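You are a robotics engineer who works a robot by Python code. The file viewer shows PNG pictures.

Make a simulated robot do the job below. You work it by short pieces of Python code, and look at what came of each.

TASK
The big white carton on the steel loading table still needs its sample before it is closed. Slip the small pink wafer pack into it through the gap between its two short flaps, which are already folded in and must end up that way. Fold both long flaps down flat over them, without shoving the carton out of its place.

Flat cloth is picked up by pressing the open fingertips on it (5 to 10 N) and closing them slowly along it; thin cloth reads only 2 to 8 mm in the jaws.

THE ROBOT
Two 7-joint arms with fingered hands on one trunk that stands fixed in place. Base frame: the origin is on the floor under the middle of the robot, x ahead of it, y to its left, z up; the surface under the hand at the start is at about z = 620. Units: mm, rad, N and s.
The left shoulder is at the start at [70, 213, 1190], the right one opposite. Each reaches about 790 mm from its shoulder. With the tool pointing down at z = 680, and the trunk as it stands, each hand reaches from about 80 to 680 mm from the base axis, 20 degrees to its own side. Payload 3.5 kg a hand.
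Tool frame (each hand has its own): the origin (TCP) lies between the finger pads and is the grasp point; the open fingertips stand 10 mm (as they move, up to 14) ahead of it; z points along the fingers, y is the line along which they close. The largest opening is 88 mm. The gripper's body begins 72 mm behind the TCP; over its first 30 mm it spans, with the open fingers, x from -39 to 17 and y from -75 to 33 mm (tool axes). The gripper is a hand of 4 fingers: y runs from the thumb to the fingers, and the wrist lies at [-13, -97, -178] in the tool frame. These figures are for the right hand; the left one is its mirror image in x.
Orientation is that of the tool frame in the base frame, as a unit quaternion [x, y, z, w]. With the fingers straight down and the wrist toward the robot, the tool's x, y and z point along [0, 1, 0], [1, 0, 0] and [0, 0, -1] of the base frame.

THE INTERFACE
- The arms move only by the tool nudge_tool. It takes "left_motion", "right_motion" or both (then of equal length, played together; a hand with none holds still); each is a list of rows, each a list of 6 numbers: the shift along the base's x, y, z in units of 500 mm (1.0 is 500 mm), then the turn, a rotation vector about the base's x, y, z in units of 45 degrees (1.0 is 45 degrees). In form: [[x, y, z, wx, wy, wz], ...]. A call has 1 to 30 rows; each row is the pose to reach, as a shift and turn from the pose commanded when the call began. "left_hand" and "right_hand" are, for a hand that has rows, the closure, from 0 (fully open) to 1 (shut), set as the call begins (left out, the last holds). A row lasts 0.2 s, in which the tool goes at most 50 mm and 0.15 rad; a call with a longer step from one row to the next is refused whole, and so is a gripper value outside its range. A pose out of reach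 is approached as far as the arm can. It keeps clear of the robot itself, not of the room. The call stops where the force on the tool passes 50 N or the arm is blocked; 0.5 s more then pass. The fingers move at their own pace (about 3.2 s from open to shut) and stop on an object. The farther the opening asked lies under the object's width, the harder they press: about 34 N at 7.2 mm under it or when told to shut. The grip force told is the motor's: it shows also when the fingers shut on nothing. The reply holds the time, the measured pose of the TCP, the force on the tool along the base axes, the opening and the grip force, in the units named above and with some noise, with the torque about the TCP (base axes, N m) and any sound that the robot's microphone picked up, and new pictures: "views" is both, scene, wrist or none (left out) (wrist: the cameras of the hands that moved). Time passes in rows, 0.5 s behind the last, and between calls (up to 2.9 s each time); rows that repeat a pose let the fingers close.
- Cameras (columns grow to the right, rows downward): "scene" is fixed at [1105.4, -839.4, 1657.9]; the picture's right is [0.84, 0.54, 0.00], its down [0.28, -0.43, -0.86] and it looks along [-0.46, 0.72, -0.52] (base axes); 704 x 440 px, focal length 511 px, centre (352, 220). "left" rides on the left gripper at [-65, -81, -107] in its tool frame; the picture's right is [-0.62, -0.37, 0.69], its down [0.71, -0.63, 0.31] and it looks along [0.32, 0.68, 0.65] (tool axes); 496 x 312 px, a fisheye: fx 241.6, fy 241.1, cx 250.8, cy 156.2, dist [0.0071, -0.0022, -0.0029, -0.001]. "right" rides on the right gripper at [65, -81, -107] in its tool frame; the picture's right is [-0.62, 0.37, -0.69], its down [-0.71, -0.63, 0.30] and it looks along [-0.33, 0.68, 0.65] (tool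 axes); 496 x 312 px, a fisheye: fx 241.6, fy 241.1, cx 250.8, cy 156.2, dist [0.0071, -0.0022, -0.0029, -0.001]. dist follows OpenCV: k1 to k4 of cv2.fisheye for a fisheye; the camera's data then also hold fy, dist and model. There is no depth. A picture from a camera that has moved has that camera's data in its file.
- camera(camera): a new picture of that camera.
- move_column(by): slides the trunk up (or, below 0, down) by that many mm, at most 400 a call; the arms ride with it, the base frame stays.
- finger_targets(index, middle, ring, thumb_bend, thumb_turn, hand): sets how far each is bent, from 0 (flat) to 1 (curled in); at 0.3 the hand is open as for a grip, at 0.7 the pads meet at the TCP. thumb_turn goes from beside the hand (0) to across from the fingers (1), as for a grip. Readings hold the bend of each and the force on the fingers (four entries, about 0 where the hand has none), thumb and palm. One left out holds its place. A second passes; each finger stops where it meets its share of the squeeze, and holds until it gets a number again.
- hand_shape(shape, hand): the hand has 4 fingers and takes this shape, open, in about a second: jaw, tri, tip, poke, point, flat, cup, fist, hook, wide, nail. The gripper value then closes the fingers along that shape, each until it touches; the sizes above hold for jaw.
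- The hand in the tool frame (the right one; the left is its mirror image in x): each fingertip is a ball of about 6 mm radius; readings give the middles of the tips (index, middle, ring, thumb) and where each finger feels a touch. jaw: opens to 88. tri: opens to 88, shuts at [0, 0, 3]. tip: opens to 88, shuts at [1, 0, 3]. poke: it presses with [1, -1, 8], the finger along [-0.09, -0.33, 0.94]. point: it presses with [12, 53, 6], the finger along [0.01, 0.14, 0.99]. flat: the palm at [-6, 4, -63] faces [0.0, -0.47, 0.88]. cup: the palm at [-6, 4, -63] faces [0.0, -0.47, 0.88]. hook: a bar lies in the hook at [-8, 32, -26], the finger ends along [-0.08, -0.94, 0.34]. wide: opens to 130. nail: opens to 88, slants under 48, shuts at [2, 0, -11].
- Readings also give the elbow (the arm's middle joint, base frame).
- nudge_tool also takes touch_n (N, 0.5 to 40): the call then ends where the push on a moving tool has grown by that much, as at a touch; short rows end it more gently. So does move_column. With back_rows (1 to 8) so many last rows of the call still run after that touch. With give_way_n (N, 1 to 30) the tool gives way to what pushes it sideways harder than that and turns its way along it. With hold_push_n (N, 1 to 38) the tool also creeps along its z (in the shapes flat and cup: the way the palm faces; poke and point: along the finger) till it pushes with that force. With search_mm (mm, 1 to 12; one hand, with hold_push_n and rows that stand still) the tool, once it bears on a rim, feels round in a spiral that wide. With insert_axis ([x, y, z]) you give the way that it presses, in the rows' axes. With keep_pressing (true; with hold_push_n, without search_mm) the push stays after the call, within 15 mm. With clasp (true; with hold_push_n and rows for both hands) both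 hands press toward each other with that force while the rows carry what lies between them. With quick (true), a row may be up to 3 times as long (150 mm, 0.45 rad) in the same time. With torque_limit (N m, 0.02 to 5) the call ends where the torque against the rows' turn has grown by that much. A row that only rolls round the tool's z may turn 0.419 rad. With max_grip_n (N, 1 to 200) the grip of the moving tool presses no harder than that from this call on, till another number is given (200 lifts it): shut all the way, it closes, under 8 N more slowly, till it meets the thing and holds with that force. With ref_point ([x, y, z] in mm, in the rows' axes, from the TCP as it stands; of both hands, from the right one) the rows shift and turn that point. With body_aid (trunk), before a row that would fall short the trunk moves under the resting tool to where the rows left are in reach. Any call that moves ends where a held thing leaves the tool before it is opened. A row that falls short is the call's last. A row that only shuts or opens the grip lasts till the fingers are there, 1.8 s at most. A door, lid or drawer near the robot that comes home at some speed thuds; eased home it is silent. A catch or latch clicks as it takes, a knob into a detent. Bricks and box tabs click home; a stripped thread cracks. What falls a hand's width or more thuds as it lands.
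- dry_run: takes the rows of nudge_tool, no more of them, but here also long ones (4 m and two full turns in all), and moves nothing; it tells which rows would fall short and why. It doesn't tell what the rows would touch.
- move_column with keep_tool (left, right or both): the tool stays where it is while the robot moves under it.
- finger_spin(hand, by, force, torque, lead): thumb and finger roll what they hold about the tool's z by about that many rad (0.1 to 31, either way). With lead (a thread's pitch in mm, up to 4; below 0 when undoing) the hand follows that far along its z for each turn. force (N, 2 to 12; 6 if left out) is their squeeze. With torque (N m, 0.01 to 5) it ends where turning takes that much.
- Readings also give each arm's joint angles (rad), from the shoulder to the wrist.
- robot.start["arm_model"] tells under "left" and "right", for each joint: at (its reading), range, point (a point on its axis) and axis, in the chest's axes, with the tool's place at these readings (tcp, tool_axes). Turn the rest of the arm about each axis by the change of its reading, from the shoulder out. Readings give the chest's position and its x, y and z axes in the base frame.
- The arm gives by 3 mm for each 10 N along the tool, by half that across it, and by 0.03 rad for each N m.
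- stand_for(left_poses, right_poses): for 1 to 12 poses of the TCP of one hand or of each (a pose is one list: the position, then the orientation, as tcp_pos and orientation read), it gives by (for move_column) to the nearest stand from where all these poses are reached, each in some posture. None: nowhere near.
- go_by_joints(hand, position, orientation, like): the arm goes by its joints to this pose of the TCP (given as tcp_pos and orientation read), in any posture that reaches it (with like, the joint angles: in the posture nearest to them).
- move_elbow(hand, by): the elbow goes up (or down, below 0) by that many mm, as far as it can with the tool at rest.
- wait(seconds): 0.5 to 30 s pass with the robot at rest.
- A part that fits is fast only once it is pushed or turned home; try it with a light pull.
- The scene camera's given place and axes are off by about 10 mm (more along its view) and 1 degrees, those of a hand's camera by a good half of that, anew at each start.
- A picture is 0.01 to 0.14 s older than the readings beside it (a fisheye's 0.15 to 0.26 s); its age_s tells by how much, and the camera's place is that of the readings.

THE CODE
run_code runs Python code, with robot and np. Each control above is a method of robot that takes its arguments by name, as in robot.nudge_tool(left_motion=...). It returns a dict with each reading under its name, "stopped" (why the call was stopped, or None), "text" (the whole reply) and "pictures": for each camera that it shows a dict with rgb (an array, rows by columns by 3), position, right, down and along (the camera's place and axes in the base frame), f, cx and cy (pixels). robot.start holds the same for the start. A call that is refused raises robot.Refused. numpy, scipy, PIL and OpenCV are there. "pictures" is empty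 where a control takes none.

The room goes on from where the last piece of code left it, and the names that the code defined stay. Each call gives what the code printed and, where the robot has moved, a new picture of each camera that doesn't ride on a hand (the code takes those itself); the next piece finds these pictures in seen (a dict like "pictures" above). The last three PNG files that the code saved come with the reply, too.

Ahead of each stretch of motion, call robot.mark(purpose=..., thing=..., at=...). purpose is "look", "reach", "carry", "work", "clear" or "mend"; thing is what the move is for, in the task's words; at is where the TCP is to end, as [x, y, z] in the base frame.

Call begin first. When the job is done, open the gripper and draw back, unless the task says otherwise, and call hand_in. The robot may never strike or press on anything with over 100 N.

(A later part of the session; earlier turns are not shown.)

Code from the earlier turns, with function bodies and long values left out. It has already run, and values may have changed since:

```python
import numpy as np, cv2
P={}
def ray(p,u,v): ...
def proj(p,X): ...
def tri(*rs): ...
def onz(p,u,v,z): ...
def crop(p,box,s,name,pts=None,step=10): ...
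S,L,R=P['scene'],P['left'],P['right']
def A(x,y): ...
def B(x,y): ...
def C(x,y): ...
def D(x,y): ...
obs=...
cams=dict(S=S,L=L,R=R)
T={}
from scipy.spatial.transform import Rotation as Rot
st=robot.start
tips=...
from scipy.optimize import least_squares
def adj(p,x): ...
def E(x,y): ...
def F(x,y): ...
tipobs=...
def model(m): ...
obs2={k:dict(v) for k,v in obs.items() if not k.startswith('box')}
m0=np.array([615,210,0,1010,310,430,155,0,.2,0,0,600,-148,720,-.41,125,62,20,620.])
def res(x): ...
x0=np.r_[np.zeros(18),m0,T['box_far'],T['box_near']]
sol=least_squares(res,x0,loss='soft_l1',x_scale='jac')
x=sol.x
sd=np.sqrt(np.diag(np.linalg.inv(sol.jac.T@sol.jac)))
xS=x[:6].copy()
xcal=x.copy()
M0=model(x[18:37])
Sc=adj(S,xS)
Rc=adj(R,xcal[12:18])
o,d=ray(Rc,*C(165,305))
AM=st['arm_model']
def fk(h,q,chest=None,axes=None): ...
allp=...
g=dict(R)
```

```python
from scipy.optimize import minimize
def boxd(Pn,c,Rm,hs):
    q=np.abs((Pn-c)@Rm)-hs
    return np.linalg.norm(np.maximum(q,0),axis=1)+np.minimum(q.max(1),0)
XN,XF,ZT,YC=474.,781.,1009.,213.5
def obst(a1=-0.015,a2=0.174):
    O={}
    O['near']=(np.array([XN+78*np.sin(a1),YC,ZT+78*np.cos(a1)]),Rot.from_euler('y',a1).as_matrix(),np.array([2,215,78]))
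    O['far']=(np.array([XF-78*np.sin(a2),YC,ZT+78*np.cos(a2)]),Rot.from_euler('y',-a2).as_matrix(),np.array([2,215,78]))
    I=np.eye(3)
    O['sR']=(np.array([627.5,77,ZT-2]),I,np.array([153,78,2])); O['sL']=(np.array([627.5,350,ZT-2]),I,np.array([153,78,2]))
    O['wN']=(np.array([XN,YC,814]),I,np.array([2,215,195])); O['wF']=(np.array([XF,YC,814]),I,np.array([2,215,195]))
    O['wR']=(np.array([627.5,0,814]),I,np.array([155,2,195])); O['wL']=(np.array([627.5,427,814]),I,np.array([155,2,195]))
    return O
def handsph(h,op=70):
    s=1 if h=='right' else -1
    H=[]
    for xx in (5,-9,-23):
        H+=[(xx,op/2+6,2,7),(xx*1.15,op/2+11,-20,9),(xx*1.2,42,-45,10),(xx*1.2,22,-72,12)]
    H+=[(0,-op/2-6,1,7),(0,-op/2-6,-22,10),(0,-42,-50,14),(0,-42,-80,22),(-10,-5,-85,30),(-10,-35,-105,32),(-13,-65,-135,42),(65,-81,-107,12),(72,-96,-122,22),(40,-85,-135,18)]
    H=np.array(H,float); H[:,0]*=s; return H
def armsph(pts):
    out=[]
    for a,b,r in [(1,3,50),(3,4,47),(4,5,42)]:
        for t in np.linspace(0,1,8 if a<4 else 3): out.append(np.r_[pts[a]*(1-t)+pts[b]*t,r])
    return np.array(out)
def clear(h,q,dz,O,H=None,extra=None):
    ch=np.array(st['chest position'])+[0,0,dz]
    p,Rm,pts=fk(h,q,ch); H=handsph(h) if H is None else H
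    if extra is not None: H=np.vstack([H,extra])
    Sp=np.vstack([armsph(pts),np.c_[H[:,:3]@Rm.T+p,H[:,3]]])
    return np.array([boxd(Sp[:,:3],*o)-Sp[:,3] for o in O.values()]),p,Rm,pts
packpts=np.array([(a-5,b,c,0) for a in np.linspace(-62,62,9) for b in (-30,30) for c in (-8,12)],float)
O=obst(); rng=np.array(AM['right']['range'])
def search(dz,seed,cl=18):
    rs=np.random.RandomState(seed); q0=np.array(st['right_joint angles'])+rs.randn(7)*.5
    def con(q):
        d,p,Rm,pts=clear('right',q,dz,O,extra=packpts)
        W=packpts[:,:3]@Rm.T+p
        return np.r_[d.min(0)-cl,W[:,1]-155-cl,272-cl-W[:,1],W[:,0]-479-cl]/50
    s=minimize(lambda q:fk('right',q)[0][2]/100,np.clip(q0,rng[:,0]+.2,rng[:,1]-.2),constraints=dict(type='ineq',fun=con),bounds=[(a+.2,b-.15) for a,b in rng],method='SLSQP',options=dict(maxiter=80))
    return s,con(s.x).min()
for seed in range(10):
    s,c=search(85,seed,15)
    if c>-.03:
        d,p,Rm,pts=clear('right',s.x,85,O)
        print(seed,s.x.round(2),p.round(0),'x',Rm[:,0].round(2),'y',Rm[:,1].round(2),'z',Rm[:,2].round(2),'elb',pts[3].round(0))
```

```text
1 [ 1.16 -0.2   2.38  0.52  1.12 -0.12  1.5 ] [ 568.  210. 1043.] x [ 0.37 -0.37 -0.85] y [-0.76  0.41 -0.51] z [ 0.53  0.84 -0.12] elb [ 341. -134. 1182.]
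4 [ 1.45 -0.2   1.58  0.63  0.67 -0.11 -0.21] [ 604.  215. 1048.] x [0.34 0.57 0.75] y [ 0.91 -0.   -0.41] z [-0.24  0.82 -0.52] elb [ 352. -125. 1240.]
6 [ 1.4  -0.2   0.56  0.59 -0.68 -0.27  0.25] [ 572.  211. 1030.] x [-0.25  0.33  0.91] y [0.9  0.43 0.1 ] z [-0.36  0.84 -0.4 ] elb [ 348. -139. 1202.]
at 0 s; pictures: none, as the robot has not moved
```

```python
RD=np.array([[0,1,0],[1,0,0],[0,0,-1.]])
def ori(yaw=0,roll=0,pitch=0):
    # pitch>0: fingers lean toward tool y ; roll>0: fingers lean toward base +y (before yaw)
    return Rot.from_euler('z',yaw,degrees=True).as_matrix()@Rot.from_euler('x',roll,degrees=True).as_matrix()@Rot.from_euler('y',-pitch,degrees=True).as_matrix()@RD
def ik(h,p,Rm,q0,dz=0,q3=None,w=0.5):
    ch=np.array(st['chest position'])+[0,0,dz]; rg=np.array(AM[h]['range'])
    q0=np.clip(q0,rg[:,0]+.03,rg[:,1]-.03)
    def f(q):
        a,b,_=fk(h,q,ch); r=np.r_[a-p,200*Rot.from_matrix(b@Rm.T).as_rotvec(),w*(q-q0)]
        return r if q3 is None else np.r_[r,100*(q[2]-q3)]
    s=least_squares(f,q0,bounds=(rg[:,0]+.02,rg[:,1]-.02),max_nfev=40)
    return s.x,np.linalg.norm(s.fun[:6])
names=list(O.keys())
for pos,e in [((600,215,1050),(10,60,0)),((590,215,1050),(20,60,0)),((600,215,1055),(10,70,10)),((600,215,1050),(20,50,15)),((590,213,1040),(80,0,25)),((600,213,1050),(50,30,25))]:
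    print(pos,e)
    for q3 in (0.2,0.6,1.0,1.4,1.8):
        q,err=ik('right',np.array(pos),ori(*e),np.array([1.45,-.2,q3,.6,q3-1.1,-.1,0]),85,q3)
        d,p,Rm,pts=clear('right',q,85,O,extra=packpts)
        print('   ',q.round(2),round(err,1),'elb',pts[3].round(0),'arm',d[:,:19].min().round(0),'hand',d[:,19:-36].min().round(0),names[d[:,19:-36].min(1).argmin()],'pack',d[:,-36:].min().round(0))
```

```text
(600, 215, 1050) (10, 60, 0)
    [ 1.75 -0.37  0.2   0.92 -0.51  0.16  0.72] 0.0 elb [ 345. -101. 1295.] arm -13.0 hand 23.0 near pack 17.0
    [ 1.67 -0.2   0.6   0.96 -0.32  0.04  0.34] 0.0 elb [ 358. -138. 1281.] arm -16.0 hand 23.0 near pack 17.0
    [ 1.54 -0.07  1.    0.98 -0.08 -0.02 -0.04] 0.0 elb [ 363. -167. 1251.] arm -20.0 hand 23.0 near pack 17.0
    [ 1.38 -0.01  1.4   0.98  0.16 -0.01 -0.41] 0.0 elb [ 359. -182. 1213.] arm -19.0 hand 23.0 near pack 17.0
    [ 1.2  -0.02  1.8   0.95  0.38  0.07 -0.78] 0.0 elb [ 348. -180. 1175.] arm -14.0 hand 23.0 near pack 17.0
(590, 215, 1050) (20, 60, 0)
    [ 1.62 -0.32  0.2   0.7  -0.67 -0.06  0.65] 0.0 elb [ 350. -114. 1262.] arm 3.0 hand 29.0 near pack 15.0
    [ 1.59 -0.2   0.6   0.79 -0.43 -0.21  0.28] 0.0 elb [ 357. -139. 1258.] arm 1.0 hand 29.0 near pack 15.0
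    [ 1.51 -0.09  1.    0.84 -0.13 -0.28 -0.11] 0.0 elb [ 361. -161. 1241.] arm -3.0 hand 29.0 near pack 15.0
    [ 1.38 -0.05  1.4   0.84  0.19 -0.27 -0.5 ] 0.0 elb [ 358. -171. 1214.] arm -3.0 hand 29.0 near pack 15.0
    [ 1.25 -0.07  1.8   0.77  0.48 -0.19 -0.88] 0.0 elb [ 350. -165. 1188.] arm 1.0 hand 29.0 near pack 15.0
(600, 215, 1055) (10, 70, 10)
    [ 1.74 -0.38  0.21  1.05 -0.5   0.5   0.78] 0.8 elb [ 343.  -97. 1294.] arm -33.0 hand 3.0 near pack 31.0
    [ 1.63 -0.18  0.6   1.07 -0.41  0.36  0.37] 0.0 elb [ 359. -143. 1269.] arm -29.0 hand 3.0 near pack 31.0
    [ 1.47 -0.03  1.    1.09 -0.27  0.25 -0.03] 0.0 elb [ 362. -179. 1229.] arm -28.0 hand 3.0 near pack 31.0
    [ 1.27  0.04  1.4   1.1  -0.1   0.2  -0.41] 0.0 elb [ 352. -197. 1182.] arm -31.0 hand 3.0 near pack 31.0
    [ 1.06  0.04  1.8   1.1   0.09  0.2  -0.78] 0.0 elb [ 332. -196. 1136.] arm -32.0 hand 3.0 near pack 31.0
(600, 215, 1050) (20, 50, 15)
    [ 1.83 -0.38  0.27  1.06 -0.37  0.29  0.52] 5.0 elb [ 340.  -96. 1317.] arm -30.0 hand -2.0 near pack 10.0
    [ 1.75 -0.23  0.6   1.09 -0.21  0.23  0.21] 0.0 elb [ 354. -130. 1303.] arm -36.0 hand -4.0 near pack 11.0
    [ 1.59 -0.07  1.    1.1  -0.02  0.2  -0.2 ] 0.0 elb [ 364. -167. 1265.] arm -39.0 hand -4.0 near pack 11.0
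    [ 1.39  0.01  1.4   1.09  0.16  0.22 -0.58] 0.0 elb [ 360. -186. 1217.] arm -38.0 hand -4.0 near pack 11.0
    [ 1.18  0.    1.8   1.08  0.32  0.29 -0.96] 0.0 elb [ 346. -186. 1168.] arm -35.0 hand -4.0 near pack 11.0
(590, 213, 1040) (80, 0, 25)
    [ 1.45 -0.37  0.21  0.23 -0.77 -0.47 -0.49] 4.4 elb [ 338. -101. 1213.] arm -4.0 hand -6.0 near pack 24.0
    [ 1.52 -0.3   0.6   0.47 -0.47 -0.57 -0.91] 0.0 elb [ 347. -111. 1239.] arm -6.0 hand -1.0 near pack 26.0
    [ 1.52 -0.22  1.    0.6  -0.06 -0.6  -1.37] 0.0 elb [ 352. -125. 1245.] arm -7.0 hand -1.0 near pack 26.0
    [ 1.45 -0.22  1.4   0.53  0.37 -0.58 -1.84] 0.0 elb [ 349. -120. 1235.] arm 2.0 hand -1.0 near pack 26.0
    [ 1.4  -0.33  1.79  0.26  0.73 -0.5  -2.32] 3.3 elb [ 338.  -89. 1237.] arm 9.0 hand -5.0 near pack 25.0
(600, 213, 1050) (50, 30, 25)
    [ 1.71 -0.36  0.2   0.77 -0.59  0.    0.06] 0.0 elb [ 347. -105. 1286.] arm -1.0 hand -6.0 near pack 3.0
    [ 1.66 -0.22  0.6   0.84 -0.37 -0.13 -0.31] 0.0 elb [ 356. -133. 1278.] arm -5.0 hand -6.0 near pack 3.0
    [ 1.56 -0.11  1.    0.88 -0.08 -0.19 -0.7 ] 0.0 elb [ 361. -157. 1257.] arm -9.0 hand -6.0 near pack 3.0
    [ 1.42 -0.06  1.4   0.87  0.21 -0.18 -1.08] 0.0 elb [ 360. -168. 1227.] arm -7.0 hand -6.0 near pack 3.0
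    [ 1.27 -0.07  1.8   0.82  0.47 -0.09 -1.46] 0.0 elb [ 352. -164. 1196.] arm -4.0 hand -6.0 near pack 3.0
at 0 s; pictures: none, as the robot has not moved
```

```python
def search2(dz,q0,zb,q3=None,qm=.15):
    def con(v):
        q=v[:7];cl=v[7]*50
        d,p,Rm,pts=clear('right',q,dz,O,extra=packpts)
        W=packpts[:,:3]@Rm.T+p
        return np.r_[d[:,:-36].min(0)-cl,W[:,1]-155-22,272-22-W[:,1],W[:,0]-479-30,zb-W[:,2].min(),50*(q[3]-.45)]/50
    bd=[(a+qm,b-.15) for a,b in rng]+[(-1,2)]
    if q3 is not None: bd[2]=(q3,q3)
    s=minimize(lambda v:-v[7],np.r_[q0,0],constraints=dict(type='ineq',fun=con),bounds=bd,method='SLSQP',options=dict(maxiter=100))
    d,p,Rm,pts=clear('right',s.x[:7],dz,O)
    e=Rot.from_matrix(Rm@RD.T).as_euler('ZXY',degrees=True)*[1,1,-1]
    print(zb,q3,'cl',round(s.x[7]*50),round(con(s.x).min(),2),s.x[:7].round(2),p.round(0),e.round(0))
for zb in (1000,980):
  for q3 in (.6,1.0,1.4):
    search2(85,np.array([1.5,-.2,q3,.6,q3-1.1,-.2,.9-q3]),zb,q3)
    search2(85,np.array([1.5,-.2,q3,.6,q3-1.1,-.6,-.4-q3]),zb+30,q3)
```

```text
1000 0.6 cl 27 -0.0 [ 1.35 -0.18  0.6   0.51 -0.83 -0.26  0.43] [ 575.  206. 1070.] [45. 78. 22.]
1030 0.6 cl 29 -0.0 [ 1.46 -0.19  0.6   0.5  -0.91 -0.42 -1.51] [ 596.  204. 1089.] [ 90. -38.  44.]
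1000 1.0 cl 21 -0.0 [ 1.32 -0.12  1.    0.57 -0.48 -0.47  0.43] [ 602.  201. 1073.] [-64.  76. -84.]
1030 1.0 cl 33 -0.0 [ 1.67 -0.25  1.    0.72  0.12 -0.3  -2.06] [ 641.  213. 1080.] [ 96. -42.   9.]
1000 1.4 cl 26 -0.0 [ 1.51 -0.24  1.4   0.51  0.56 -0.38  0.11] [ 618.  214. 1071.] [-48.  48. -56.]
1030 1.4 cl 38 -0.0 [ 1.55 -0.25  1.4   0.59  0.42 -0.32 -2.47] [ 642.  213. 1080.] [ 96. -40.  11.]
980 0.6 cl 19 -0.0 [ 1.38 -0.18  0.6   0.57 -0.75 -0.28  0.34] [ 569.  212. 1050.] [38. 73. 14.]
1010 0.6 cl 22 -0.0 [ 1.44 -0.21  0.6   0.49 -0.82 -0.44 -1.45] [ 597.  205. 1065.] [ 90. -32.  40.]
980 1.0 cl 13 -0.0 [ 1.31 -0.13  1.    0.57 -0.41 -0.46  0.22] [ 596.  208. 1052.] [-19.  78. -39.]
1010 1.0 cl 18 -0.0 [ 1.42 -0.09  1.    0.69 -0.51 -0.59 -1.83] [ 590.  204. 1064.] [ 90. -30.  43.]
980 1.4 cl 7 -0.0 [ 1.46 -0.25  1.4   0.48  0.52 -0.36  0.06] [ 619.  214. 1051.] [-47.  50. -54.]
1010 1.4 cl 25 -0.0 [ 1.52 -0.25  1.4   0.61  0.45 -0.28 -2.45] [ 631.  213. 1058.] [ 96. -38.   9.]
at 0 s; pictures: none, as the robot has not moved
```

```python
from scipy.interpolate import PchipInterpolator, CubicSpline
from scipy.spatial.transform import RotationSpline, Slerp
last=dict(st)
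def cur(h): return np.array(last[h+'_tcp_pos'],float),Rot.from_quat(last[h+'_orientation']).as_matrix()
def path(wps,step=40,astep=.12,n=None,ease=True):
    ps=np.array([w[0] for w in wps],float); Rs=Rot.from_matrix(np.array([w[1] for w in wps]))
    seg=np.maximum(np.linalg.norm(np.diff(ps,axis=0),axis=1)/step,(Rs[1:]*Rs[:-1].inv()).magnitude()/astep)
    t=np.r_[0,np.cumsum(np.maximum(seg,1e-3))]
    fp=PchipInterpolator(t,ps); rv=(Rs*Rs[0].inv()).as_rotvec(); fr=PchipInterpolator(t,rv)
    if n is None: n=int(np.ceil(t[-1]))+(2 if ease else 0)
    w=np.ones(n)
    if ease and n>=4: w[0]=w[-1]=.35; w[1]=w[-2]=.75
    s=np.cumsum(w)/w.sum()*t[-1]
    return [(fp(u),(Rot.from_rotvec(fr(u))*Rs[0]).as_matrix()) for u in s]
def rows(h,poses,base=None):
    p0,R0=cur(h) if base is None else base
    return [[float(v) for v in np.r_[(p-p0)/500,Rot.from_matrix(Rm@R0.T).as_rotvec()/(np.pi/4)]] for p,Rm in poses]
def sim(h,poses,O,extra=None,H=None,dz=None,q=None,show=True):
    q=np.array(last[h+'_joint angles']) if q is None else q
    dz=last['chest position'][2]-st['chest position'][2] if dz is None else dz
    for i,(p,Rm) in enumerate(poses):
        Oi=O[i] if isinstance(O,list) else O; nm=list(Oi.keys())
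        q,err=ik(h,p,Rm,q,dz); d,_,_,pts=clear(h,q,dz,Oi,H=H,extra=extra)
        if show: print(p.round(0),q.round(2),'err',round(err,1),'arm',d[:,:19].min().round(0),nm[d[:,:19].min(1).argmin()],'hand',d[:,19:].min().round(0),nm[d[:,19:].min(1).argmin()],d[:,19:].min(0).argmin())
    return q
def upd(r,keys=('tcp_pos','wrist_force','grip_width','grasp_force','joint angles','elbow','finger forces'),hands=('right',)):
    global last
    last={**last,**r}; print('stopped:',r['stopped'],'t',r.get('time'),'chest',r.get('chest position'))
    for h in hands: print(h,{k:r.get(h+'_'+k) for k in keys})
    ex=[l for l in r['text'].split('\n') if not l.startswith(('left_','right_','time','chest','trunk travel'))]
    print(ex)
Rg=ori(-24.7,0,0); pk=np.array([607.4,-144.2,728.3])
pre=np.array([607,-152,800.])
ps=path([cur('right'),(np.array([585,-150,1150.]),ori(-14)),(np.array([603,-168,960.]),ori(-24.7)),(pre,Rg)])
sim('right',ps,O,H=handsph('right',88))
print(robot.dry_run(right_motion=rows('right',ps))['text'])
```

```text
[ 566.  -85. 1278.] [ 2.62  0.08  0.86  1.19  1.1  -0.62 -0.44] err 0.0 arm 264.0 near hand 138.0 near 12
[ 570. -103. 1254.] [ 2.6   0.14  0.87  1.28  1.09 -0.53 -0.38] err 0.0 arm 245.0 near hand 132.0 near 12
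[ 575. -124. 1220.] [ 2.57  0.2   0.86  1.39  1.08 -0.42 -0.3 ] err 0.0 arm 221.0 near hand 131.0 near 12
[ 580. -140. 1186.] [ 2.52  0.24  0.84  1.47  1.06 -0.33 -0.23] err 0.0 arm 197.0 near hand 131.0 near 20
[ 585. -150. 1150.] [ 2.47  0.26  0.83  1.52  1.05 -0.24 -0.15] err 0.0 arm 171.0 near hand 104.0 near 20
[ 589. -156. 1113.] [ 2.4   0.26  0.81  1.56  1.03 -0.16 -0.08] err 0.0 arm 146.0 near hand 79.0 near 20
[ 594. -161. 1075.] [ 2.33  0.26  0.79  1.57  1.02 -0.08 -0.  ] err 0.0 arm 124.0 near hand 64.0 near 20
[ 598. -165. 1036.] [ 2.24  0.24  0.76  1.57  1.   -0.01  0.06] err 0.0 arm 107.0 near hand 65.0 near 20
[ 601. -167.  997.] [2.16 0.23 0.74 1.55 0.98 0.06 0.11] err 0.0 arm 93.0 near hand 69.0 near 20
[ 603. -168.  958.] [2.07 0.21 0.72 1.53 0.94 0.12 0.13] err 0.0 arm 79.0 near hand 71.0 wR 20
[ 605. -167.  920.] [1.98 0.19 0.69 1.49 0.9  0.18 0.14] err 0.0 arm 74.0 near hand 46.0 wR 20
[ 606. -164.  881.] [1.89 0.16 0.67 1.43 0.86 0.22 0.15] err 0.0 arm 72.0 near hand 34.0 wR 20
[ 607. -159.  842.] [1.79 0.13 0.65 1.35 0.82 0.26 0.15] err 0.0 arm 68.0 near hand 30.0 wR 20
[ 607. -154.  814.] [1.71 0.09 0.63 1.28 0.79 0.27 0.14] err 0.0 arm 64.0 near hand 25.0 wR 20
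[ 607. -152.  800.] [1.67 0.08 0.63 1.24 0.77 0.28 0.14] err 0.0 arm 62.0 near hand 22.0 wR 20
every row is in reach
right fingertips at the last pose, as now bent (base frame): [[651.0, -170.0, 799.0], [646.0, -183.0, 798.0], [641.0, -196.0, 801.0], [559.0, -133.0, 799.0]]
at 0 s; pictures: scene
```

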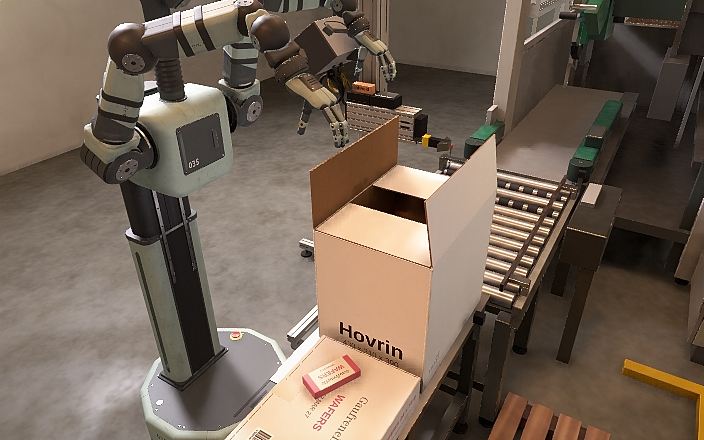

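```python
robot.mark(purpose='reach',thing='small pink wafer pack',at=[607,-144,722])
r=robot.nudge_tool(right_motion=rows('right',ps),right_hand=0); upd(r)
r=robot.camera(camera='right'); R1=r['pictures']['right']; last={**last,**r}
S1=robot.camera(camera='scene')['pictures']['scene']
def adjR(p):
    # carry the start calibration of the right camera over in the camera's own axes
    B0=np.array([R['right'],R['down'],R['along']]).T; B1=np.array([p['right'],p['down'],p['along']]).T; Q=B1@B0.T
    return adj(p,np.r_[Q@xcal[12:15],Q@xcal[15:18]])
crop(adjR(R1),(0,0,496,312),3,'a.png',[v for k,v in M0.items() if 'pack' in k])
def tipsW(h):
    p,Rm=cur(h); return [p+Rm@np.array(t) for t in last[h+'_fingertips']]
crop(adj(S1,xS),(220,230,420,420),6,'b.png',tipsW('right'))
```

```text
stopped: None t 4.0 chest [3.0, 0.9, 1189.4]
right {'tcp_pos': [604.4, -152.1, 801.3], 'wrist_force': [0.0, 0.0, 0.0], 'grip_width': 87.9, 'grasp_force': 0.0, 'joint angles': [1.682, 0.091, 0.63, 1.276, 0.778, 0.298, 0.148], 'elbow': [368.0, -223.4, 1201.5], 'finger forces': [0.0, 0.0, 0.1, 0.1, 0.0, 0.0]}
["right joints allow a turn about the tool's z of: [0.698, -1.92]"]
at 4 s; pictures: scene, a.png, b.png
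```

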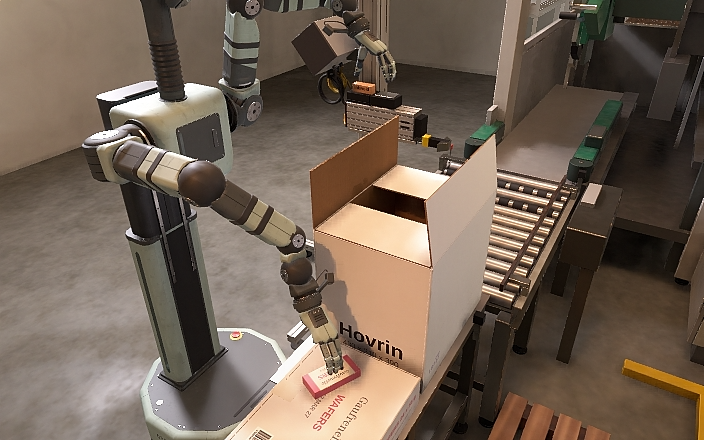

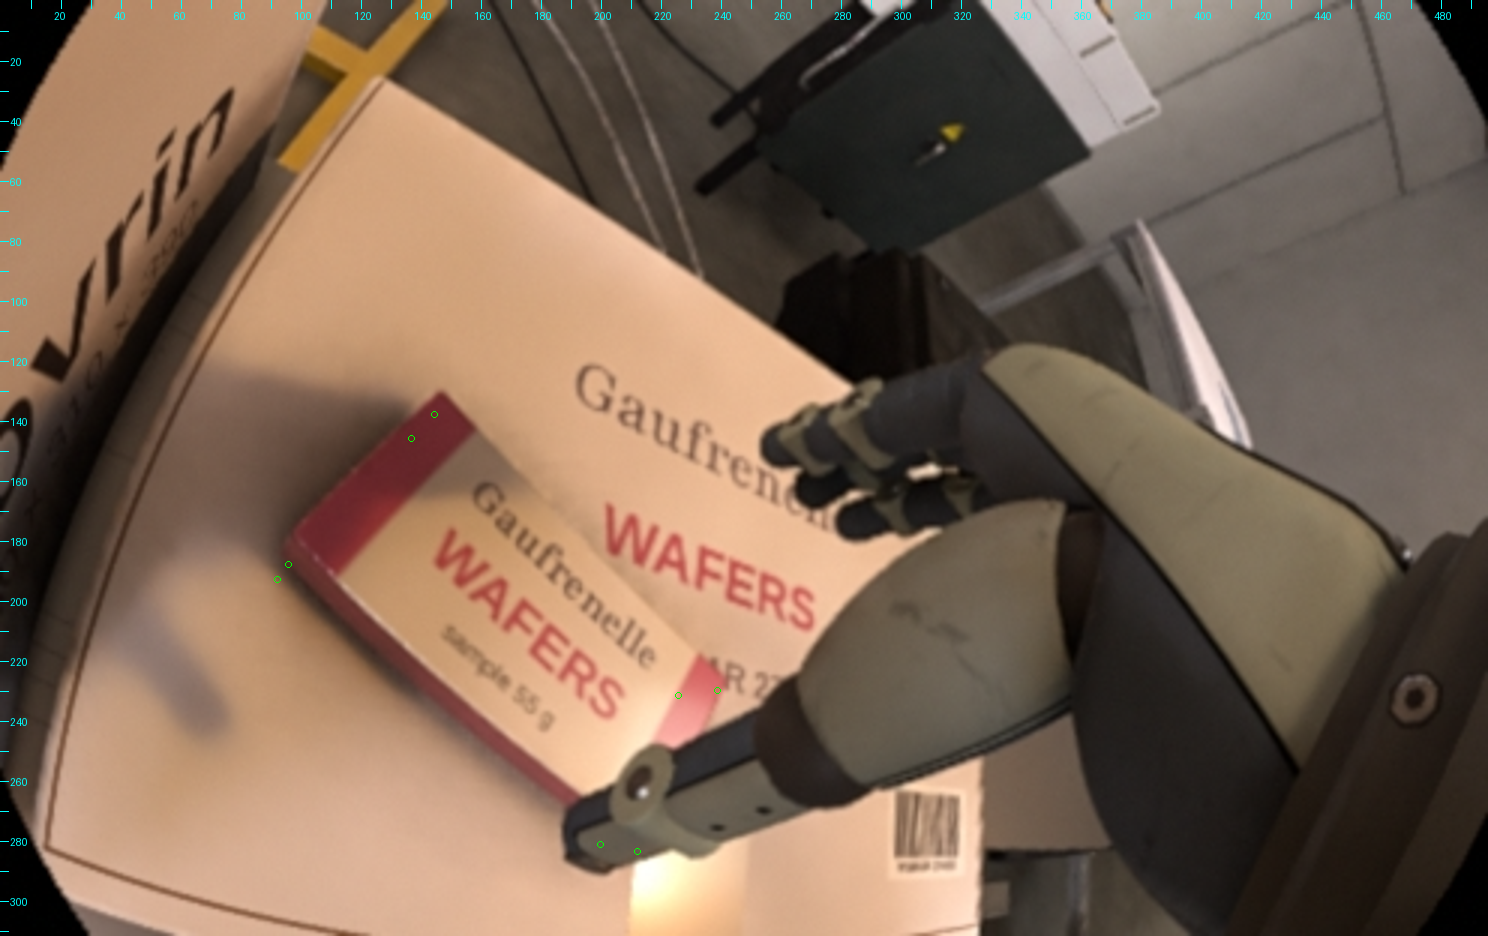

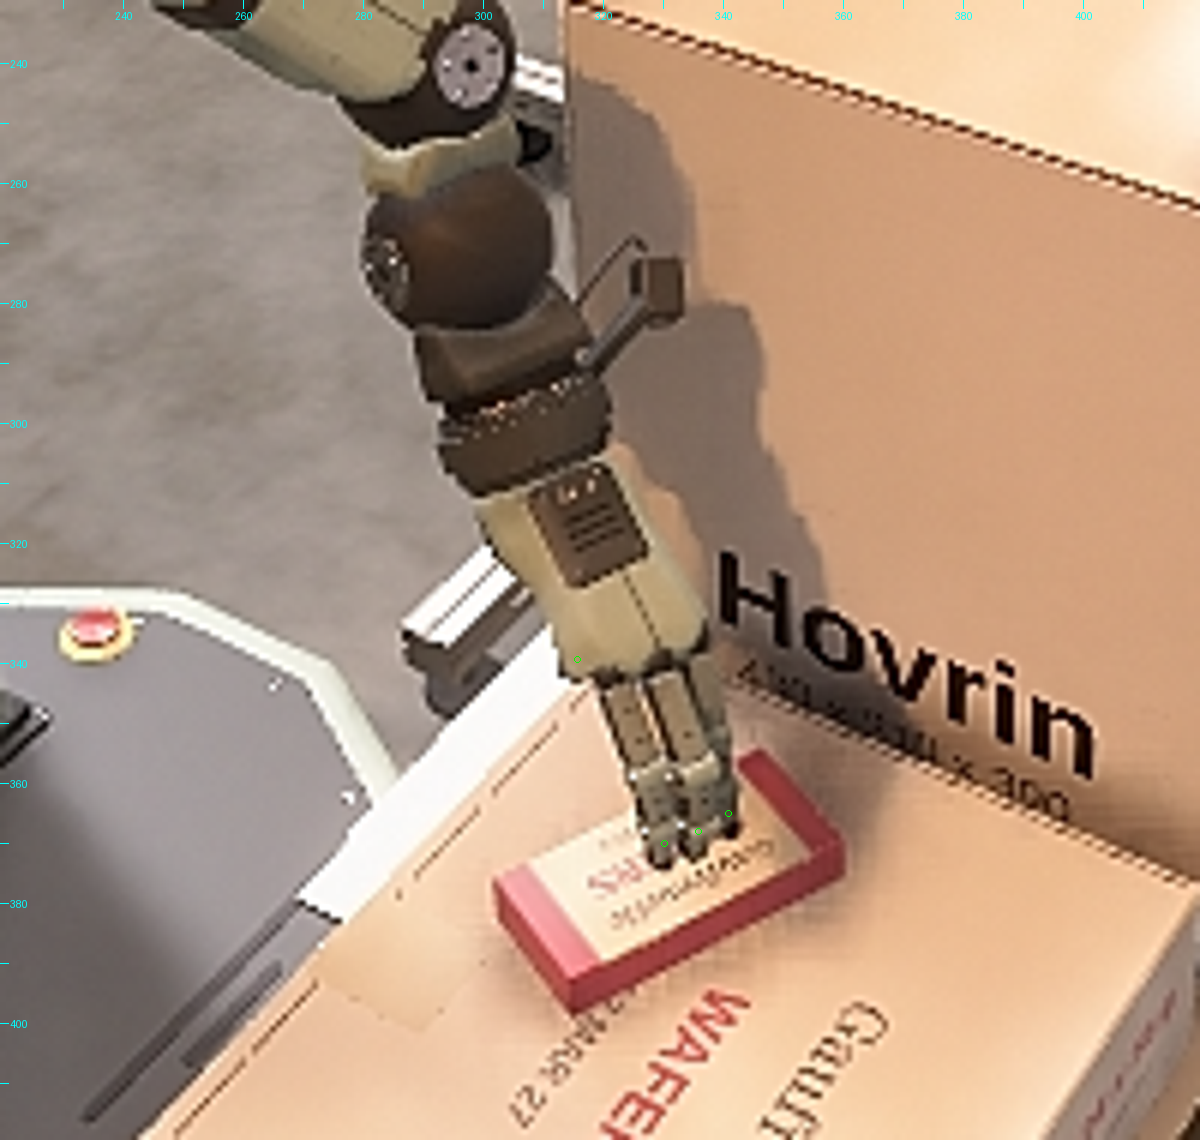

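```python
def G(x,y): return (x/3-.5,y/3-.5)
def Hh(x,y): return (220+x/6-.5,230+y/6-.5)
t1=tipsW('right')
def carry(p,p0,xx):
    B0=np.array([p0['right'],p0['down'],p0['along']]).T; B1=np.array([p['right'],p['down'],p['along']]).T; Q=B1@B0.T
    return adj(p,np.r_[Q@xx[:3],Q@xx[3:]])
o1={'pack3':G(441,390),'pack2':G(291,537),'packb2':G(281,556),'box_far':G(381,74)}
def res2(x):
    r=list(res(x)); M=model(x[18:37]); M['box_far']=x[37:40]
    c=carry(R1,R,x[12:18]); s=adj(S,x[:6])
    for k,uv in o1.items(): r+=list((proj(c,M[k])-uv)/.8)
    for X,uv in zip(t1,[G(779,446),G(815,488),G(856,521),G(590,838)]): r+=list((proj(c,X)-uv)/2)
    for X,uv in zip(t1[:3],[Hh(727,822),Hh(694,842),Hh(660,851)]): r+=list((proj(s,X)-uv)/.8)
    return np.array(r)
sol=least_squares(res2,xcal,loss='soft_l1',x_scale='jac'); x=sol.x
sd=np.sqrt(np.diag(np.linalg.inv(sol.jac.T@sol.jac)))
print(x[:18].reshape(3,6))
for n,v,s in zip('cx,cy,yaw,zt,W,Ln,fl,a1,a2,g1,g2,px,py,pz,pyaw,pl,pw,ph,zb'.split(','),x[18:37],sd[18:37]): print(n,round(v,3),round(s,3))
print(x[37:],res2(x)[-22:].round(1))
xcal=x.copy(); xS=x[:6].copy(); M0=model(x[18:37])
crop(carry(R1,R,x[12:18]),(0,0,496,312),3,'a.png',[v for k,v in M0.items() if 'pack' in k]+t1)
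```

```text
[[ -3.251   6.902  -7.571   0.      0.012  -0.021]
 [  1.339  -5.05  -10.19   -0.003   0.001   0.013]
 [  2.779  -1.154  -1.063   0.001  -0.011  -0.01 ]]
cx 628.967 1.306
cy 210.401 1.71
yaw -0.001 0.004
zt 1011.087 1.542
W 304.92 1.572
Ln 428.56 2.27
fl 155.133 1.141
a1 -0.022 0.008
a2 0.18 0.01
g1 0.005 0.012
g2 0.007 0.013
px 611.257 0.875
py -144.97 1.117
pz 735.39 1.561
pyaw -0.434 0.009
pl 123.727 1.208
pw 59.167 0.938
ph 20.057 1.52
zb 622.513 4.503
[787.554 -34.113 715.079 508.2   -31.702 714.862] [ 0.1  0.4  0.4  0.3 -0.5 -0.  -0.2 -0.4 -0.3  0.3 -0.8 -0.2 -0.8  0.1  2.6 -0.1 -0.5 -0.3 -0.1 -0.5  0.1 -0. ]
at 4 s; pictures: a.png
```

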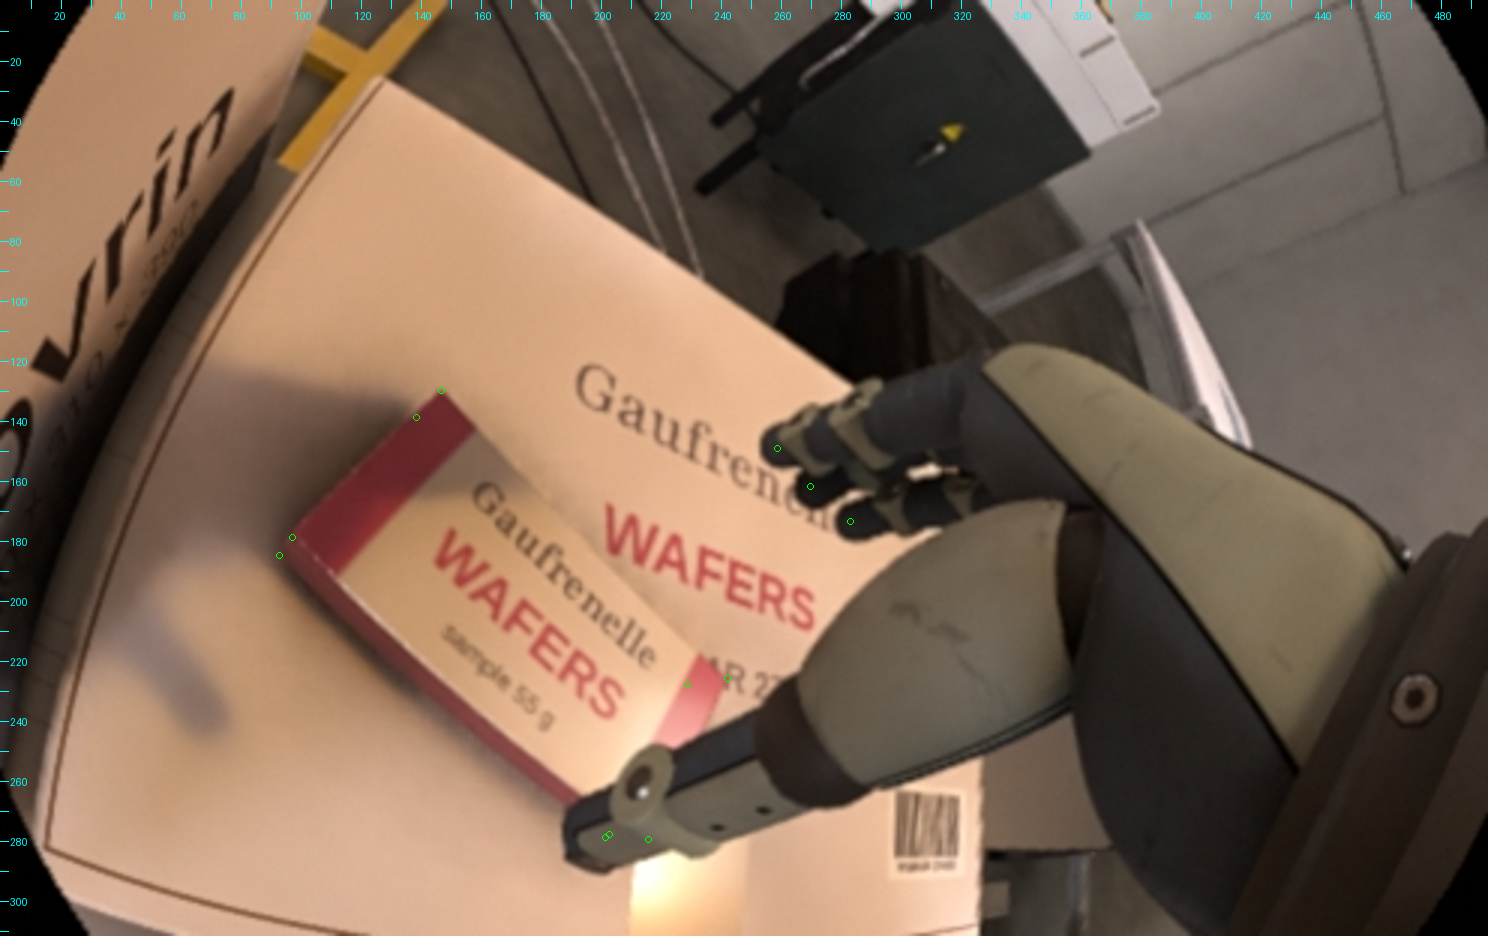

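```python
Rg=ori(-24.9); gp=np.array([611.3,-145,730.])
robot.mark(purpose='reach',thing='small pink wafer pack',at=list(gp))
ps=path([cur('right'),(np.array([610.5,-146,760.]),Rg),(gp,Rg)],n=6)
r=robot.nudge_tool(right_motion=rows('right',ps)); upd(r)
if r['stopped'] is None and abs(r['right_wrist_force'][2])<5:
    r=robot.nudge_tool(right_motion=[[0]*6]*3,right_hand=1,max_grip_n=10,views='wrist'); upd(r); print(r['right_fingertips'])
    crop(r['pictures']['right'],(0,0,496,312),2,'a.png')
```

```text
stopped: None t 5.5 chest [3.0, 1.0, 1189.4]
right {'tcp_pos': [611.6, -146.2, 729.8], 'wrist_force': [-1.0, -0.2, 0.3], 'grip_width': 87.9, 'grasp_force': 0.0, 'joint angles': [1.456, -0.005, 0.574, 0.972, 0.684, 0.264, 0.101], 'elbow': [361.2, -195.5, 1131.5], 'finger forces': [0.0, 0.0, 0.1, 0.0, 0.0, 0.1]}
["right joints allow a turn about the tool's z of: [0.349, -1.571]"]
stopped: None t 7.6 chest [3.0, 1.0, 1189.4]
right {'tcp_pos': [611.5, -146.1, 729.8], 'wrist_force': [0.5, 0.0, -0.6], 'grip_width': 54.4, 'grasp_force': 9.3, 'joint angles': [1.456, -0.005, 0.576, 0.972, 0.684, 0.265, 0.101], 'elbow': [361.2, -195.5, 1131.5], 'finger forces': [5.8, 2.9, 1.4, 0.0, 9.7, 0.0]}
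["right joints allow a turn about the tool's z of: [0.349, -1.571]"]
[[5.1, 33.0, 2.7], [-9.1, 33.0, 2.8], [-23.2, 34.2, -0.1], [0.0, -33.8, 1.9]]
at 8 s; pictures: scene, a.png
```

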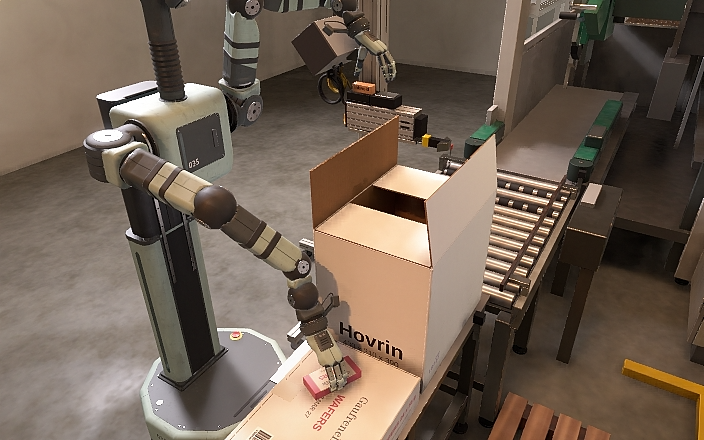

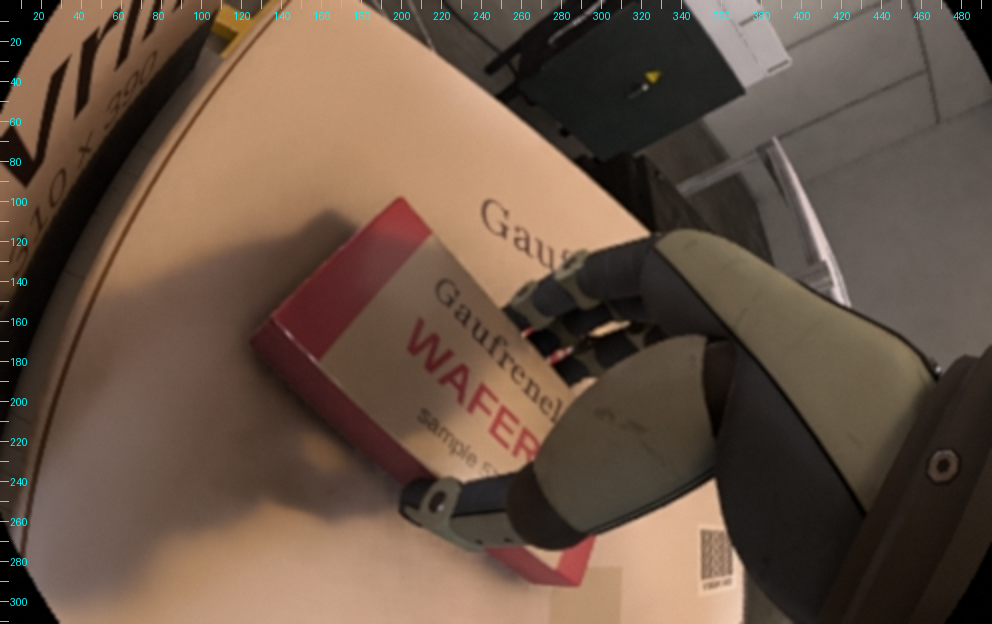

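```python
XN,XF,ZT,YC=476.,782.,1011.,210.4
def obst(a1=-0.022,a2=0.18):
    O={}; xc=(XN+XF)/2
    O['near']=(np.array([XN+78*np.sin(a1),YC,ZT+78*np.cos(a1)]),Rot.from_euler('y',a1).as_matrix(),np.array([2,215,78]))
    O['far']=(np.array([XF-78*np.sin(a2),YC,ZT+78*np.cos(a2)]),Rot.from_euler('y',-a2).as_matrix(),np.array([2,215,78]))
    I=np.eye(3)
    O['sR']=(np.array([xc,YC-137,ZT-2]),I,np.array([153,78,2])); O['sL']=(np.array([xc,YC+137,ZT-2]),I,np.array([153,78,2]))
    O['wN']=(np.array([XN,YC,ZT-195]),I,np.array([2,215,195])); O['wF']=(np.array([XF,YC,ZT-195]),I,np.array([2,215,195]))
    O['wR']=(np.array([xc,YC-213,ZT-195]),I,np.array([155,2,195])); O['wL']=(np.array([xc,YC+213,ZT-195]),I,np.array([155,2,195]))
    return O
O=obst(); packpts=np.array([(a,b,c,0) for a in np.linspace(-62,62,9) for b in (-30,30) for c in (-5,15)],float)
up=(gp+[0,0,85],Rg)
cands={'f1a':[up,(np.array([603,-160,1000.]),ori(-15,12,0)),(np.array([600,-70,1150.]),ori(5,35,0)),(np.array([588,170,1140.]),ori(26,60,3)),(np.array([582,208,1100.]),ori(32,68,7)),(np.array([580,208,1055.]),ori(32,68,7))],
'f2':[up,(np.array([603,-160,1000.]),ori(-10,0,0)),(np.array([610,-70,1170.]),ori(35,-10,10)),(np.array([625,170,1160.]),ori(82,-30,20)),(np.array([622,208,1100.]),ori(92,-35,22)),(np.array([620,208,1055.]),ori(92,-35,22))]}
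for k,w in cands.items():
    print(k); ps=path(w); sim('right',ps,O,extra=packpts,dz=84)
    W=packpts[:,:3]@ps[-1][1].T+ps[-1][0]; print(W.min(0),W.max(0))
```

```text
f1a
[ 611. -148.  829.] [1.5  0.02 0.58 1.04 0.69 0.27 0.11] err 0.0 arm 58.0 near hand 17.0 wR 20
[ 609. -153.  860.] [1.61 0.08 0.6  1.2  0.68 0.31 0.12] err 0.0 arm 70.0 near hand 25.0 wR 20
[ 607. -157.  899.] [1.74 0.16 0.61 1.37 0.66 0.33 0.11] err 0.0 arm 87.0 near hand 38.0 sR 20
[ 605. -159.  938.] [1.85 0.24 0.62 1.49 0.62 0.33 0.07] err 0.0 arm 105.0 near hand 66.0 sR 20
[ 604. -160.  975.] [1.95 0.32 0.62 1.59 0.58 0.3  0.02] err 0.0 arm 127.0 near hand 72.0 near 20
[ 603. -159. 1011.] [ 2.04  0.4   0.63  1.65  0.53  0.25 -0.04] err 0.0 arm 142.0 near hand 79.0 near 20
[ 602. -149. 1053.] [ 2.13  0.47  0.66  1.69  0.48  0.17 -0.1 ] err 0.0 arm 158.0 near hand 85.0 near 20
[ 602. -129. 1096.] [ 2.19  0.53  0.7   1.7   0.43  0.06 -0.15] err 0.0 arm 175.0 near hand 102.0 near 20
[ 601. -104. 1130.] [ 2.21  0.55  0.74  1.68  0.38 -0.05 -0.18] err 0.0 arm 186.0 near hand 104.0 near 55
[ 600.  -77. 1149.] [ 2.19  0.56  0.79  1.65  0.31 -0.12 -0.19] err 0.0 arm 186.0 near hand 93.0 near 55
[ 599.  -49. 1150.] [ 2.13  0.54  0.83  1.61  0.23 -0.15 -0.19] err 0.0 arm 172.0 near hand 88.0 near 55
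[ 598.  -12. 1149.] [ 2.06  0.49  0.87  1.56  0.17 -0.18 -0.18] err 0.0 arm 151.0 near hand 77.0 near 12
[ 596.   29. 1148.] [ 1.99  0.42  0.92  1.49  0.12 -0.2  -0.17] err 0.0 arm 125.0 near hand 74.0 near 12
[ 594.   73. 1147.] [ 1.92  0.33  0.97  1.39  0.07 -0.23 -0.15] err 0.0 arm 99.0 near hand 73.0 near 12
[ 592.  116. 1145.] [ 1.84  0.24  1.01  1.29  0.02 -0.27 -0.13] err 0.0 arm 77.0 near hand 65.0 near 18
[ 589.  154. 1142.] [ 1.76  0.15  1.06  1.17 -0.03 -0.31 -0.12] err 0.0 arm 62.0 near hand 64.0 near 18
[ 586.  187. 1132.] [ 1.64  0.07  1.1   1.03 -0.1  -0.36 -0.12] err 0.0 arm 40.0 near hand 59.0 sR 23
[ 582.  208. 1098.] [ 1.49 -0.02  1.13  0.87 -0.19 -0.42 -0.16] err 0.0 arm 14.0 near hand 36.0 sR 22
[ 580.  208. 1070.] [ 1.43 -0.04  1.12  0.8  -0.21 -0.44 -0.19] err 0.0 arm 10.0 near hand 20.0 sR 22
[ 580.  208. 1055.] [ 1.39 -0.06  1.12  0.75 -0.23 -0.46 -0.2 ] err 0.0 arm 9.0 near hand 22.0 sR 22
[534.879 171.174 990.568] [ 621.277  253.276 1115.714]
f2
[ 610. -148.  831.] [1.51 0.02 0.58 1.04 0.69 0.27 0.1 ] err 0.0 arm 57.0 near hand 16.0 wR 20
[ 608. -153.  863.] [1.62 0.07 0.59 1.19 0.7  0.28 0.1 ] err 0.0 arm 65.0 near hand 23.0 wR 20
[ 606. -157.  905.] [1.75 0.13 0.6  1.34 0.71 0.28 0.07] err 0.0 arm 75.0 near hand 33.0 sR 20
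[ 604. -159.  943.] [1.86 0.18 0.61 1.45 0.7  0.27 0.02] err 0.0 arm 86.0 near hand 58.0 sR 20
[ 603. -160.  978.] [ 1.96  0.22  0.61  1.53  0.69  0.23 -0.04] err 0.0 arm 104.0 near hand 59.0 near 20
[ 603. -160. 1009.] [ 2.05  0.26  0.62  1.58  0.66  0.19 -0.12] err 0.0 arm 115.0 near hand 60.0 near 20
[ 603. -156. 1041.] [ 2.13  0.28  0.62  1.62  0.64  0.15 -0.2 ] err 0.0 arm 125.0 near hand 58.0 near 20
[ 604. -147. 1073.] [ 2.2   0.3   0.63  1.65  0.61  0.11 -0.3 ] err 0.0 arm 135.0 near hand 58.0 near 20
[ 605. -135. 1104.] [ 2.27  0.31  0.64  1.67  0.57  0.07 -0.4 ] err 0.0 arm 146.0 near hand 65.0 near 20
[ 606. -120. 1131.] [ 2.32  0.31  0.65  1.68  0.52  0.04 -0.51] err 0.0 arm 156.0 near hand 75.0 near 20
[ 608. -103. 1152.] [ 2.36  0.31  0.66  1.68  0.47  0.01 -0.62] err 0.0 arm 164.0 near hand 85.0 near 20
[ 609.  -85. 1166.] [ 2.37  0.31  0.66  1.67  0.41 -0.02 -0.72] err 0.0 arm 167.0 near hand 88.0 near 54
[ 610.  -68. 1170.] [ 2.36  0.3   0.67  1.66  0.35 -0.02 -0.81] err 0.0 arm 163.0 near hand 81.0 near 54
[ 612.  -46. 1170.] [ 2.34  0.28  0.68  1.64  0.28 -0.03 -0.9 ] err 0.0 arm 153.0 near hand 76.0 near 54
[ 614.  -19. 1170.] [ 2.31  0.24  0.69  1.6   0.22 -0.03 -0.98] err 0.0 arm 141.0 near hand 66.0 near 19
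[ 616.   11. 1169.] [ 2.27  0.19  0.7   1.56  0.15 -0.04 -1.05] err 0.0 arm 128.0 near hand 54.0 near 19
[ 619.   44. 1168.] [ 2.23  0.14  0.71  1.49  0.09 -0.05 -1.13] err 0.0 arm 115.0 near hand 42.0 near 20
[ 621.   78. 1167.] [ 2.19  0.08  0.72  1.41  0.02 -0.08 -1.2 ] err 0.0 arm 105.0 near hand 33.0 near 20
[ 623.  111. 1165.] [ 2.13  0.01  0.73  1.32 -0.04 -0.12 -1.27] err 0.0 arm 99.0 near hand 26.0 near 20
[ 624.  141. 1163.] [ 2.08 -0.05  0.73  1.21 -0.11 -0.17 -1.34] err 0.0 arm 97.0 near hand 20.0 near 20
[ 625.  168. 1160.] [ 2.01 -0.1   0.73  1.09 -0.18 -0.24 -1.41] err 0.0 arm 95.0 near hand 19.0 near 20
[ 624.  194. 1138.] [ 1.89 -0.16  0.72  0.93 -0.28 -0.32 -1.51] err 0.0 arm 67.0 near hand 20.0 near 20
[ 622.  208. 1098.] [ 1.74 -0.21  0.7   0.79 -0.35 -0.36 -1.6 ] err 0.0 arm 30.0 near hand 26.0 near 20
[ 621.  208. 1069.] [ 1.67 -0.22  0.69  0.76 -0.36 -0.35 -1.64] err 0.0 arm 7.0 near hand 24.0 near 20
[ 620.  208. 1055.] [ 1.64 -0.23  0.68  0.73 -0.37 -0.35 -1.65] err 0.0 arm -3.0 near hand 23.0 near 20
[559.239 176.689 998.84 ] [ 685.945  243.24  1103.565]
at 8 s; pictures: none, as the robot has not moved
```

```python
def armsph(pts):
    out=[]
    for a,b,r0,r1 in [(1,3,50,50),(3,4,48,39),(4,5,39,37)]:
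        for t in np.linspace(0,1,{1:4,3:12,4:3}[a]): out.append(np.r_[pts[a]*(1-t)+pts[b]*t,r0*(1-t)+r1*t])
    return np.array(out)
out=[]
for xx in (580,600,620):
  for e in [(32,68,7),(25,68,0),(30,70,0),(20,70,-10),(10,70,-20),(35,75,5),(30,60,0),(0,62,-20)]:
    Re=ori(*e)
    w=[up,(np.array([603,-160,1000.]),ori(-15,12,0)),(np.array([605,-70,1150.]),ori(5,35,0)),(np.array([xx,170,1140.]),ori(e[0]-6,e[1]-8,e[2])),(np.array([xx,210,1100.]),Re),(np.array([xx,210,1058.]),Re)]
    ps=path(w); q=sim('right',ps,O,extra=packpts,dz=84,show=False)
    d,p,Rm,pts=clear('right',q,84,O,extra=packpts); W=packpts[:,:3]@Rm.T+p
    print(xx,e,q.round(2),'err',np.linalg.norm(p-ps[-1][0]).round(1),d[:,:19].min().round(0),d[:,19:].min().round(0),W.min(0).round(0),W.max(0).round(0))
```

```text
580 (32, 68, 7) [ 1.4  -0.06  1.11  0.75 -0.23 -0.45 -0.18] err 0.0 14.0 23.0 [535. 173. 994.] [ 621.  255. 1119.]
580 (25, 68, 0) [ 1.41 -0.06  1.1   0.77 -0.2  -0.45 -0.15] err 0.0 14.0 21.0 [537. 172. 995.] [ 619.  256. 1117.]
580 (30, 70, 0) [ 1.34 -0.15  1.17  0.52 -0.19 -0.69 -0.19] err 0.0 12.0 22.0 [536. 173. 995.] [ 619.  256. 1118.]
580 (20, 70, -10) [ 1.36 -0.15  1.15  0.53 -0.15 -0.68 -0.14] err 0.0 11.0 20.0 [539. 171. 993.] [ 616.  257. 1120.]
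580 (10, 70, -20) [ 1.37 -0.16  1.15  0.52 -0.12 -0.7  -0.09] err 0.0 10.0 19.0 [543. 171. 991.] [ 612.  257. 1121.]
580 (35, 75, 5) [ 1.26 -0.21  1.27  0.36 -0.2  -0.8  -0.23] err 0.0 6.0 26.0 [538. 178. 994.] [ 618.  251. 1120.]
580 (30, 60, 0) [ 1.47 -0.12  1.06  0.68 -0.11 -0.56 -0.21] err 0.0 10.0 13.0 [532. 164. 997.] [ 624.  263. 1114.]
580 (0, 62, -20) [ 1.55 -0.05  1.05  0.93 -0.03 -0.29  0.02] err 0.0 3.0 16.0 [547. 168. 992.] [ 610.  261. 1120.]
600 (32, 68, 7) [ 1.34 -0.17  1.16  0.48 -0.2  -0.61 -0.2 ] err 0.0 10.0 23.0 [555. 173. 994.] [ 641.  255. 1119.]
600 (25, 68, 0) [ 1.36 -0.17  1.14  0.5  -0.17 -0.6  -0.16] err 0.0 10.0 21.0 [557. 172. 995.] [ 639.  256. 1117.]
600 (30, 70, 0) [ 1.29 -0.29  1.31  0.2  -0.   -0.85 -0.37] err 4.9 -3.0 20.0 [552. 171. 996.] [ 635.  254. 1119.]
600 (20, 70, -10) [ 1.3  -0.3   1.27  0.2  -0.   -0.85 -0.29] err 4.8 -3.0 18.0 [555. 170. 994.] [ 632.  255. 1121.]
600 (10, 70, -20) [ 1.31 -0.3   1.24  0.2  -0.   -0.85 -0.21] err 5.1 -4.0 18.0 [558. 169. 993.] [ 628.  255. 1123.]
600 (35, 75, 5) [ 1.25 -0.28  1.41  0.2  -0.   -0.87 -0.42] err 7.8 -1.0 24.0 [551. 175. 996.] [ 631.  248. 1122.]
600 (30, 60, 0) [ 1.36 -0.32  1.14  0.2  -0.01 -0.82 -0.32] err 0.2 -11.0 13.0 [552. 164. 997.] [ 643.  263. 1114.]
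600 (0, 62, -20) [ 1.5  -0.11  1.06  0.75 -0.02 -0.4   0.01] err 0.0 6.0 16.0 [567. 168. 992.] [ 630.  261. 1120.]
620 (32, 68, 7) [ 1.29 -0.3   1.33  0.2  -0.   -0.76 -0.41] err 6.0 -3.0 20.0 [570. 171. 995.] [ 656.  253. 1120.]
620 (25, 68, 0) [ 1.3  -0.3   1.29  0.2  -0.   -0.75 -0.34] err 5.7 -4.0 19.0 [572. 170. 996.] [ 654.  254. 1119.]
620 (30, 70, 0) [ 1.3  -0.29  1.31  0.2  -0.   -0.81 -0.36] err 14.8 0.0 16.0 [564. 167. 999.] [ 646.  250. 1122.]
620 (20, 70, -10) [ 1.31 -0.29  1.27  0.2  -0.   -0.81 -0.28] err 14.7 -1.0 15.0 [567. 166. 997.] [ 643.  251. 1123.]
620 (10, 70, -20) [ 1.32 -0.29  1.24  0.2  -0.   -0.82 -0.2 ] err 15.0 -1.0 14.0 [570. 166. 996.] [ 639.  251. 1125.]
620 (35, 75, 5) [ 1.26 -0.28  1.41  0.2  -0.   -0.83 -0.41] err 17.5 2.0 20.0 [562. 171. 999.] [ 642.  245. 1125.]
620 (30, 60, 0) [ 1.36 -0.31  1.14  0.2  -0.   -0.78 -0.32] err 10.2 -8.0 9.0 [563. 161. 999.] [ 655.  259. 1117.]
620 (0, 62, -20) [ 1.44 -0.23  1.06  0.45 -0.01 -0.56 -0.  ] err 0.0 -1.0 16.0 [587. 168. 992.] [ 650.  261. 1120.]
at 8 s; pictures: none, as the robot has not moved
```

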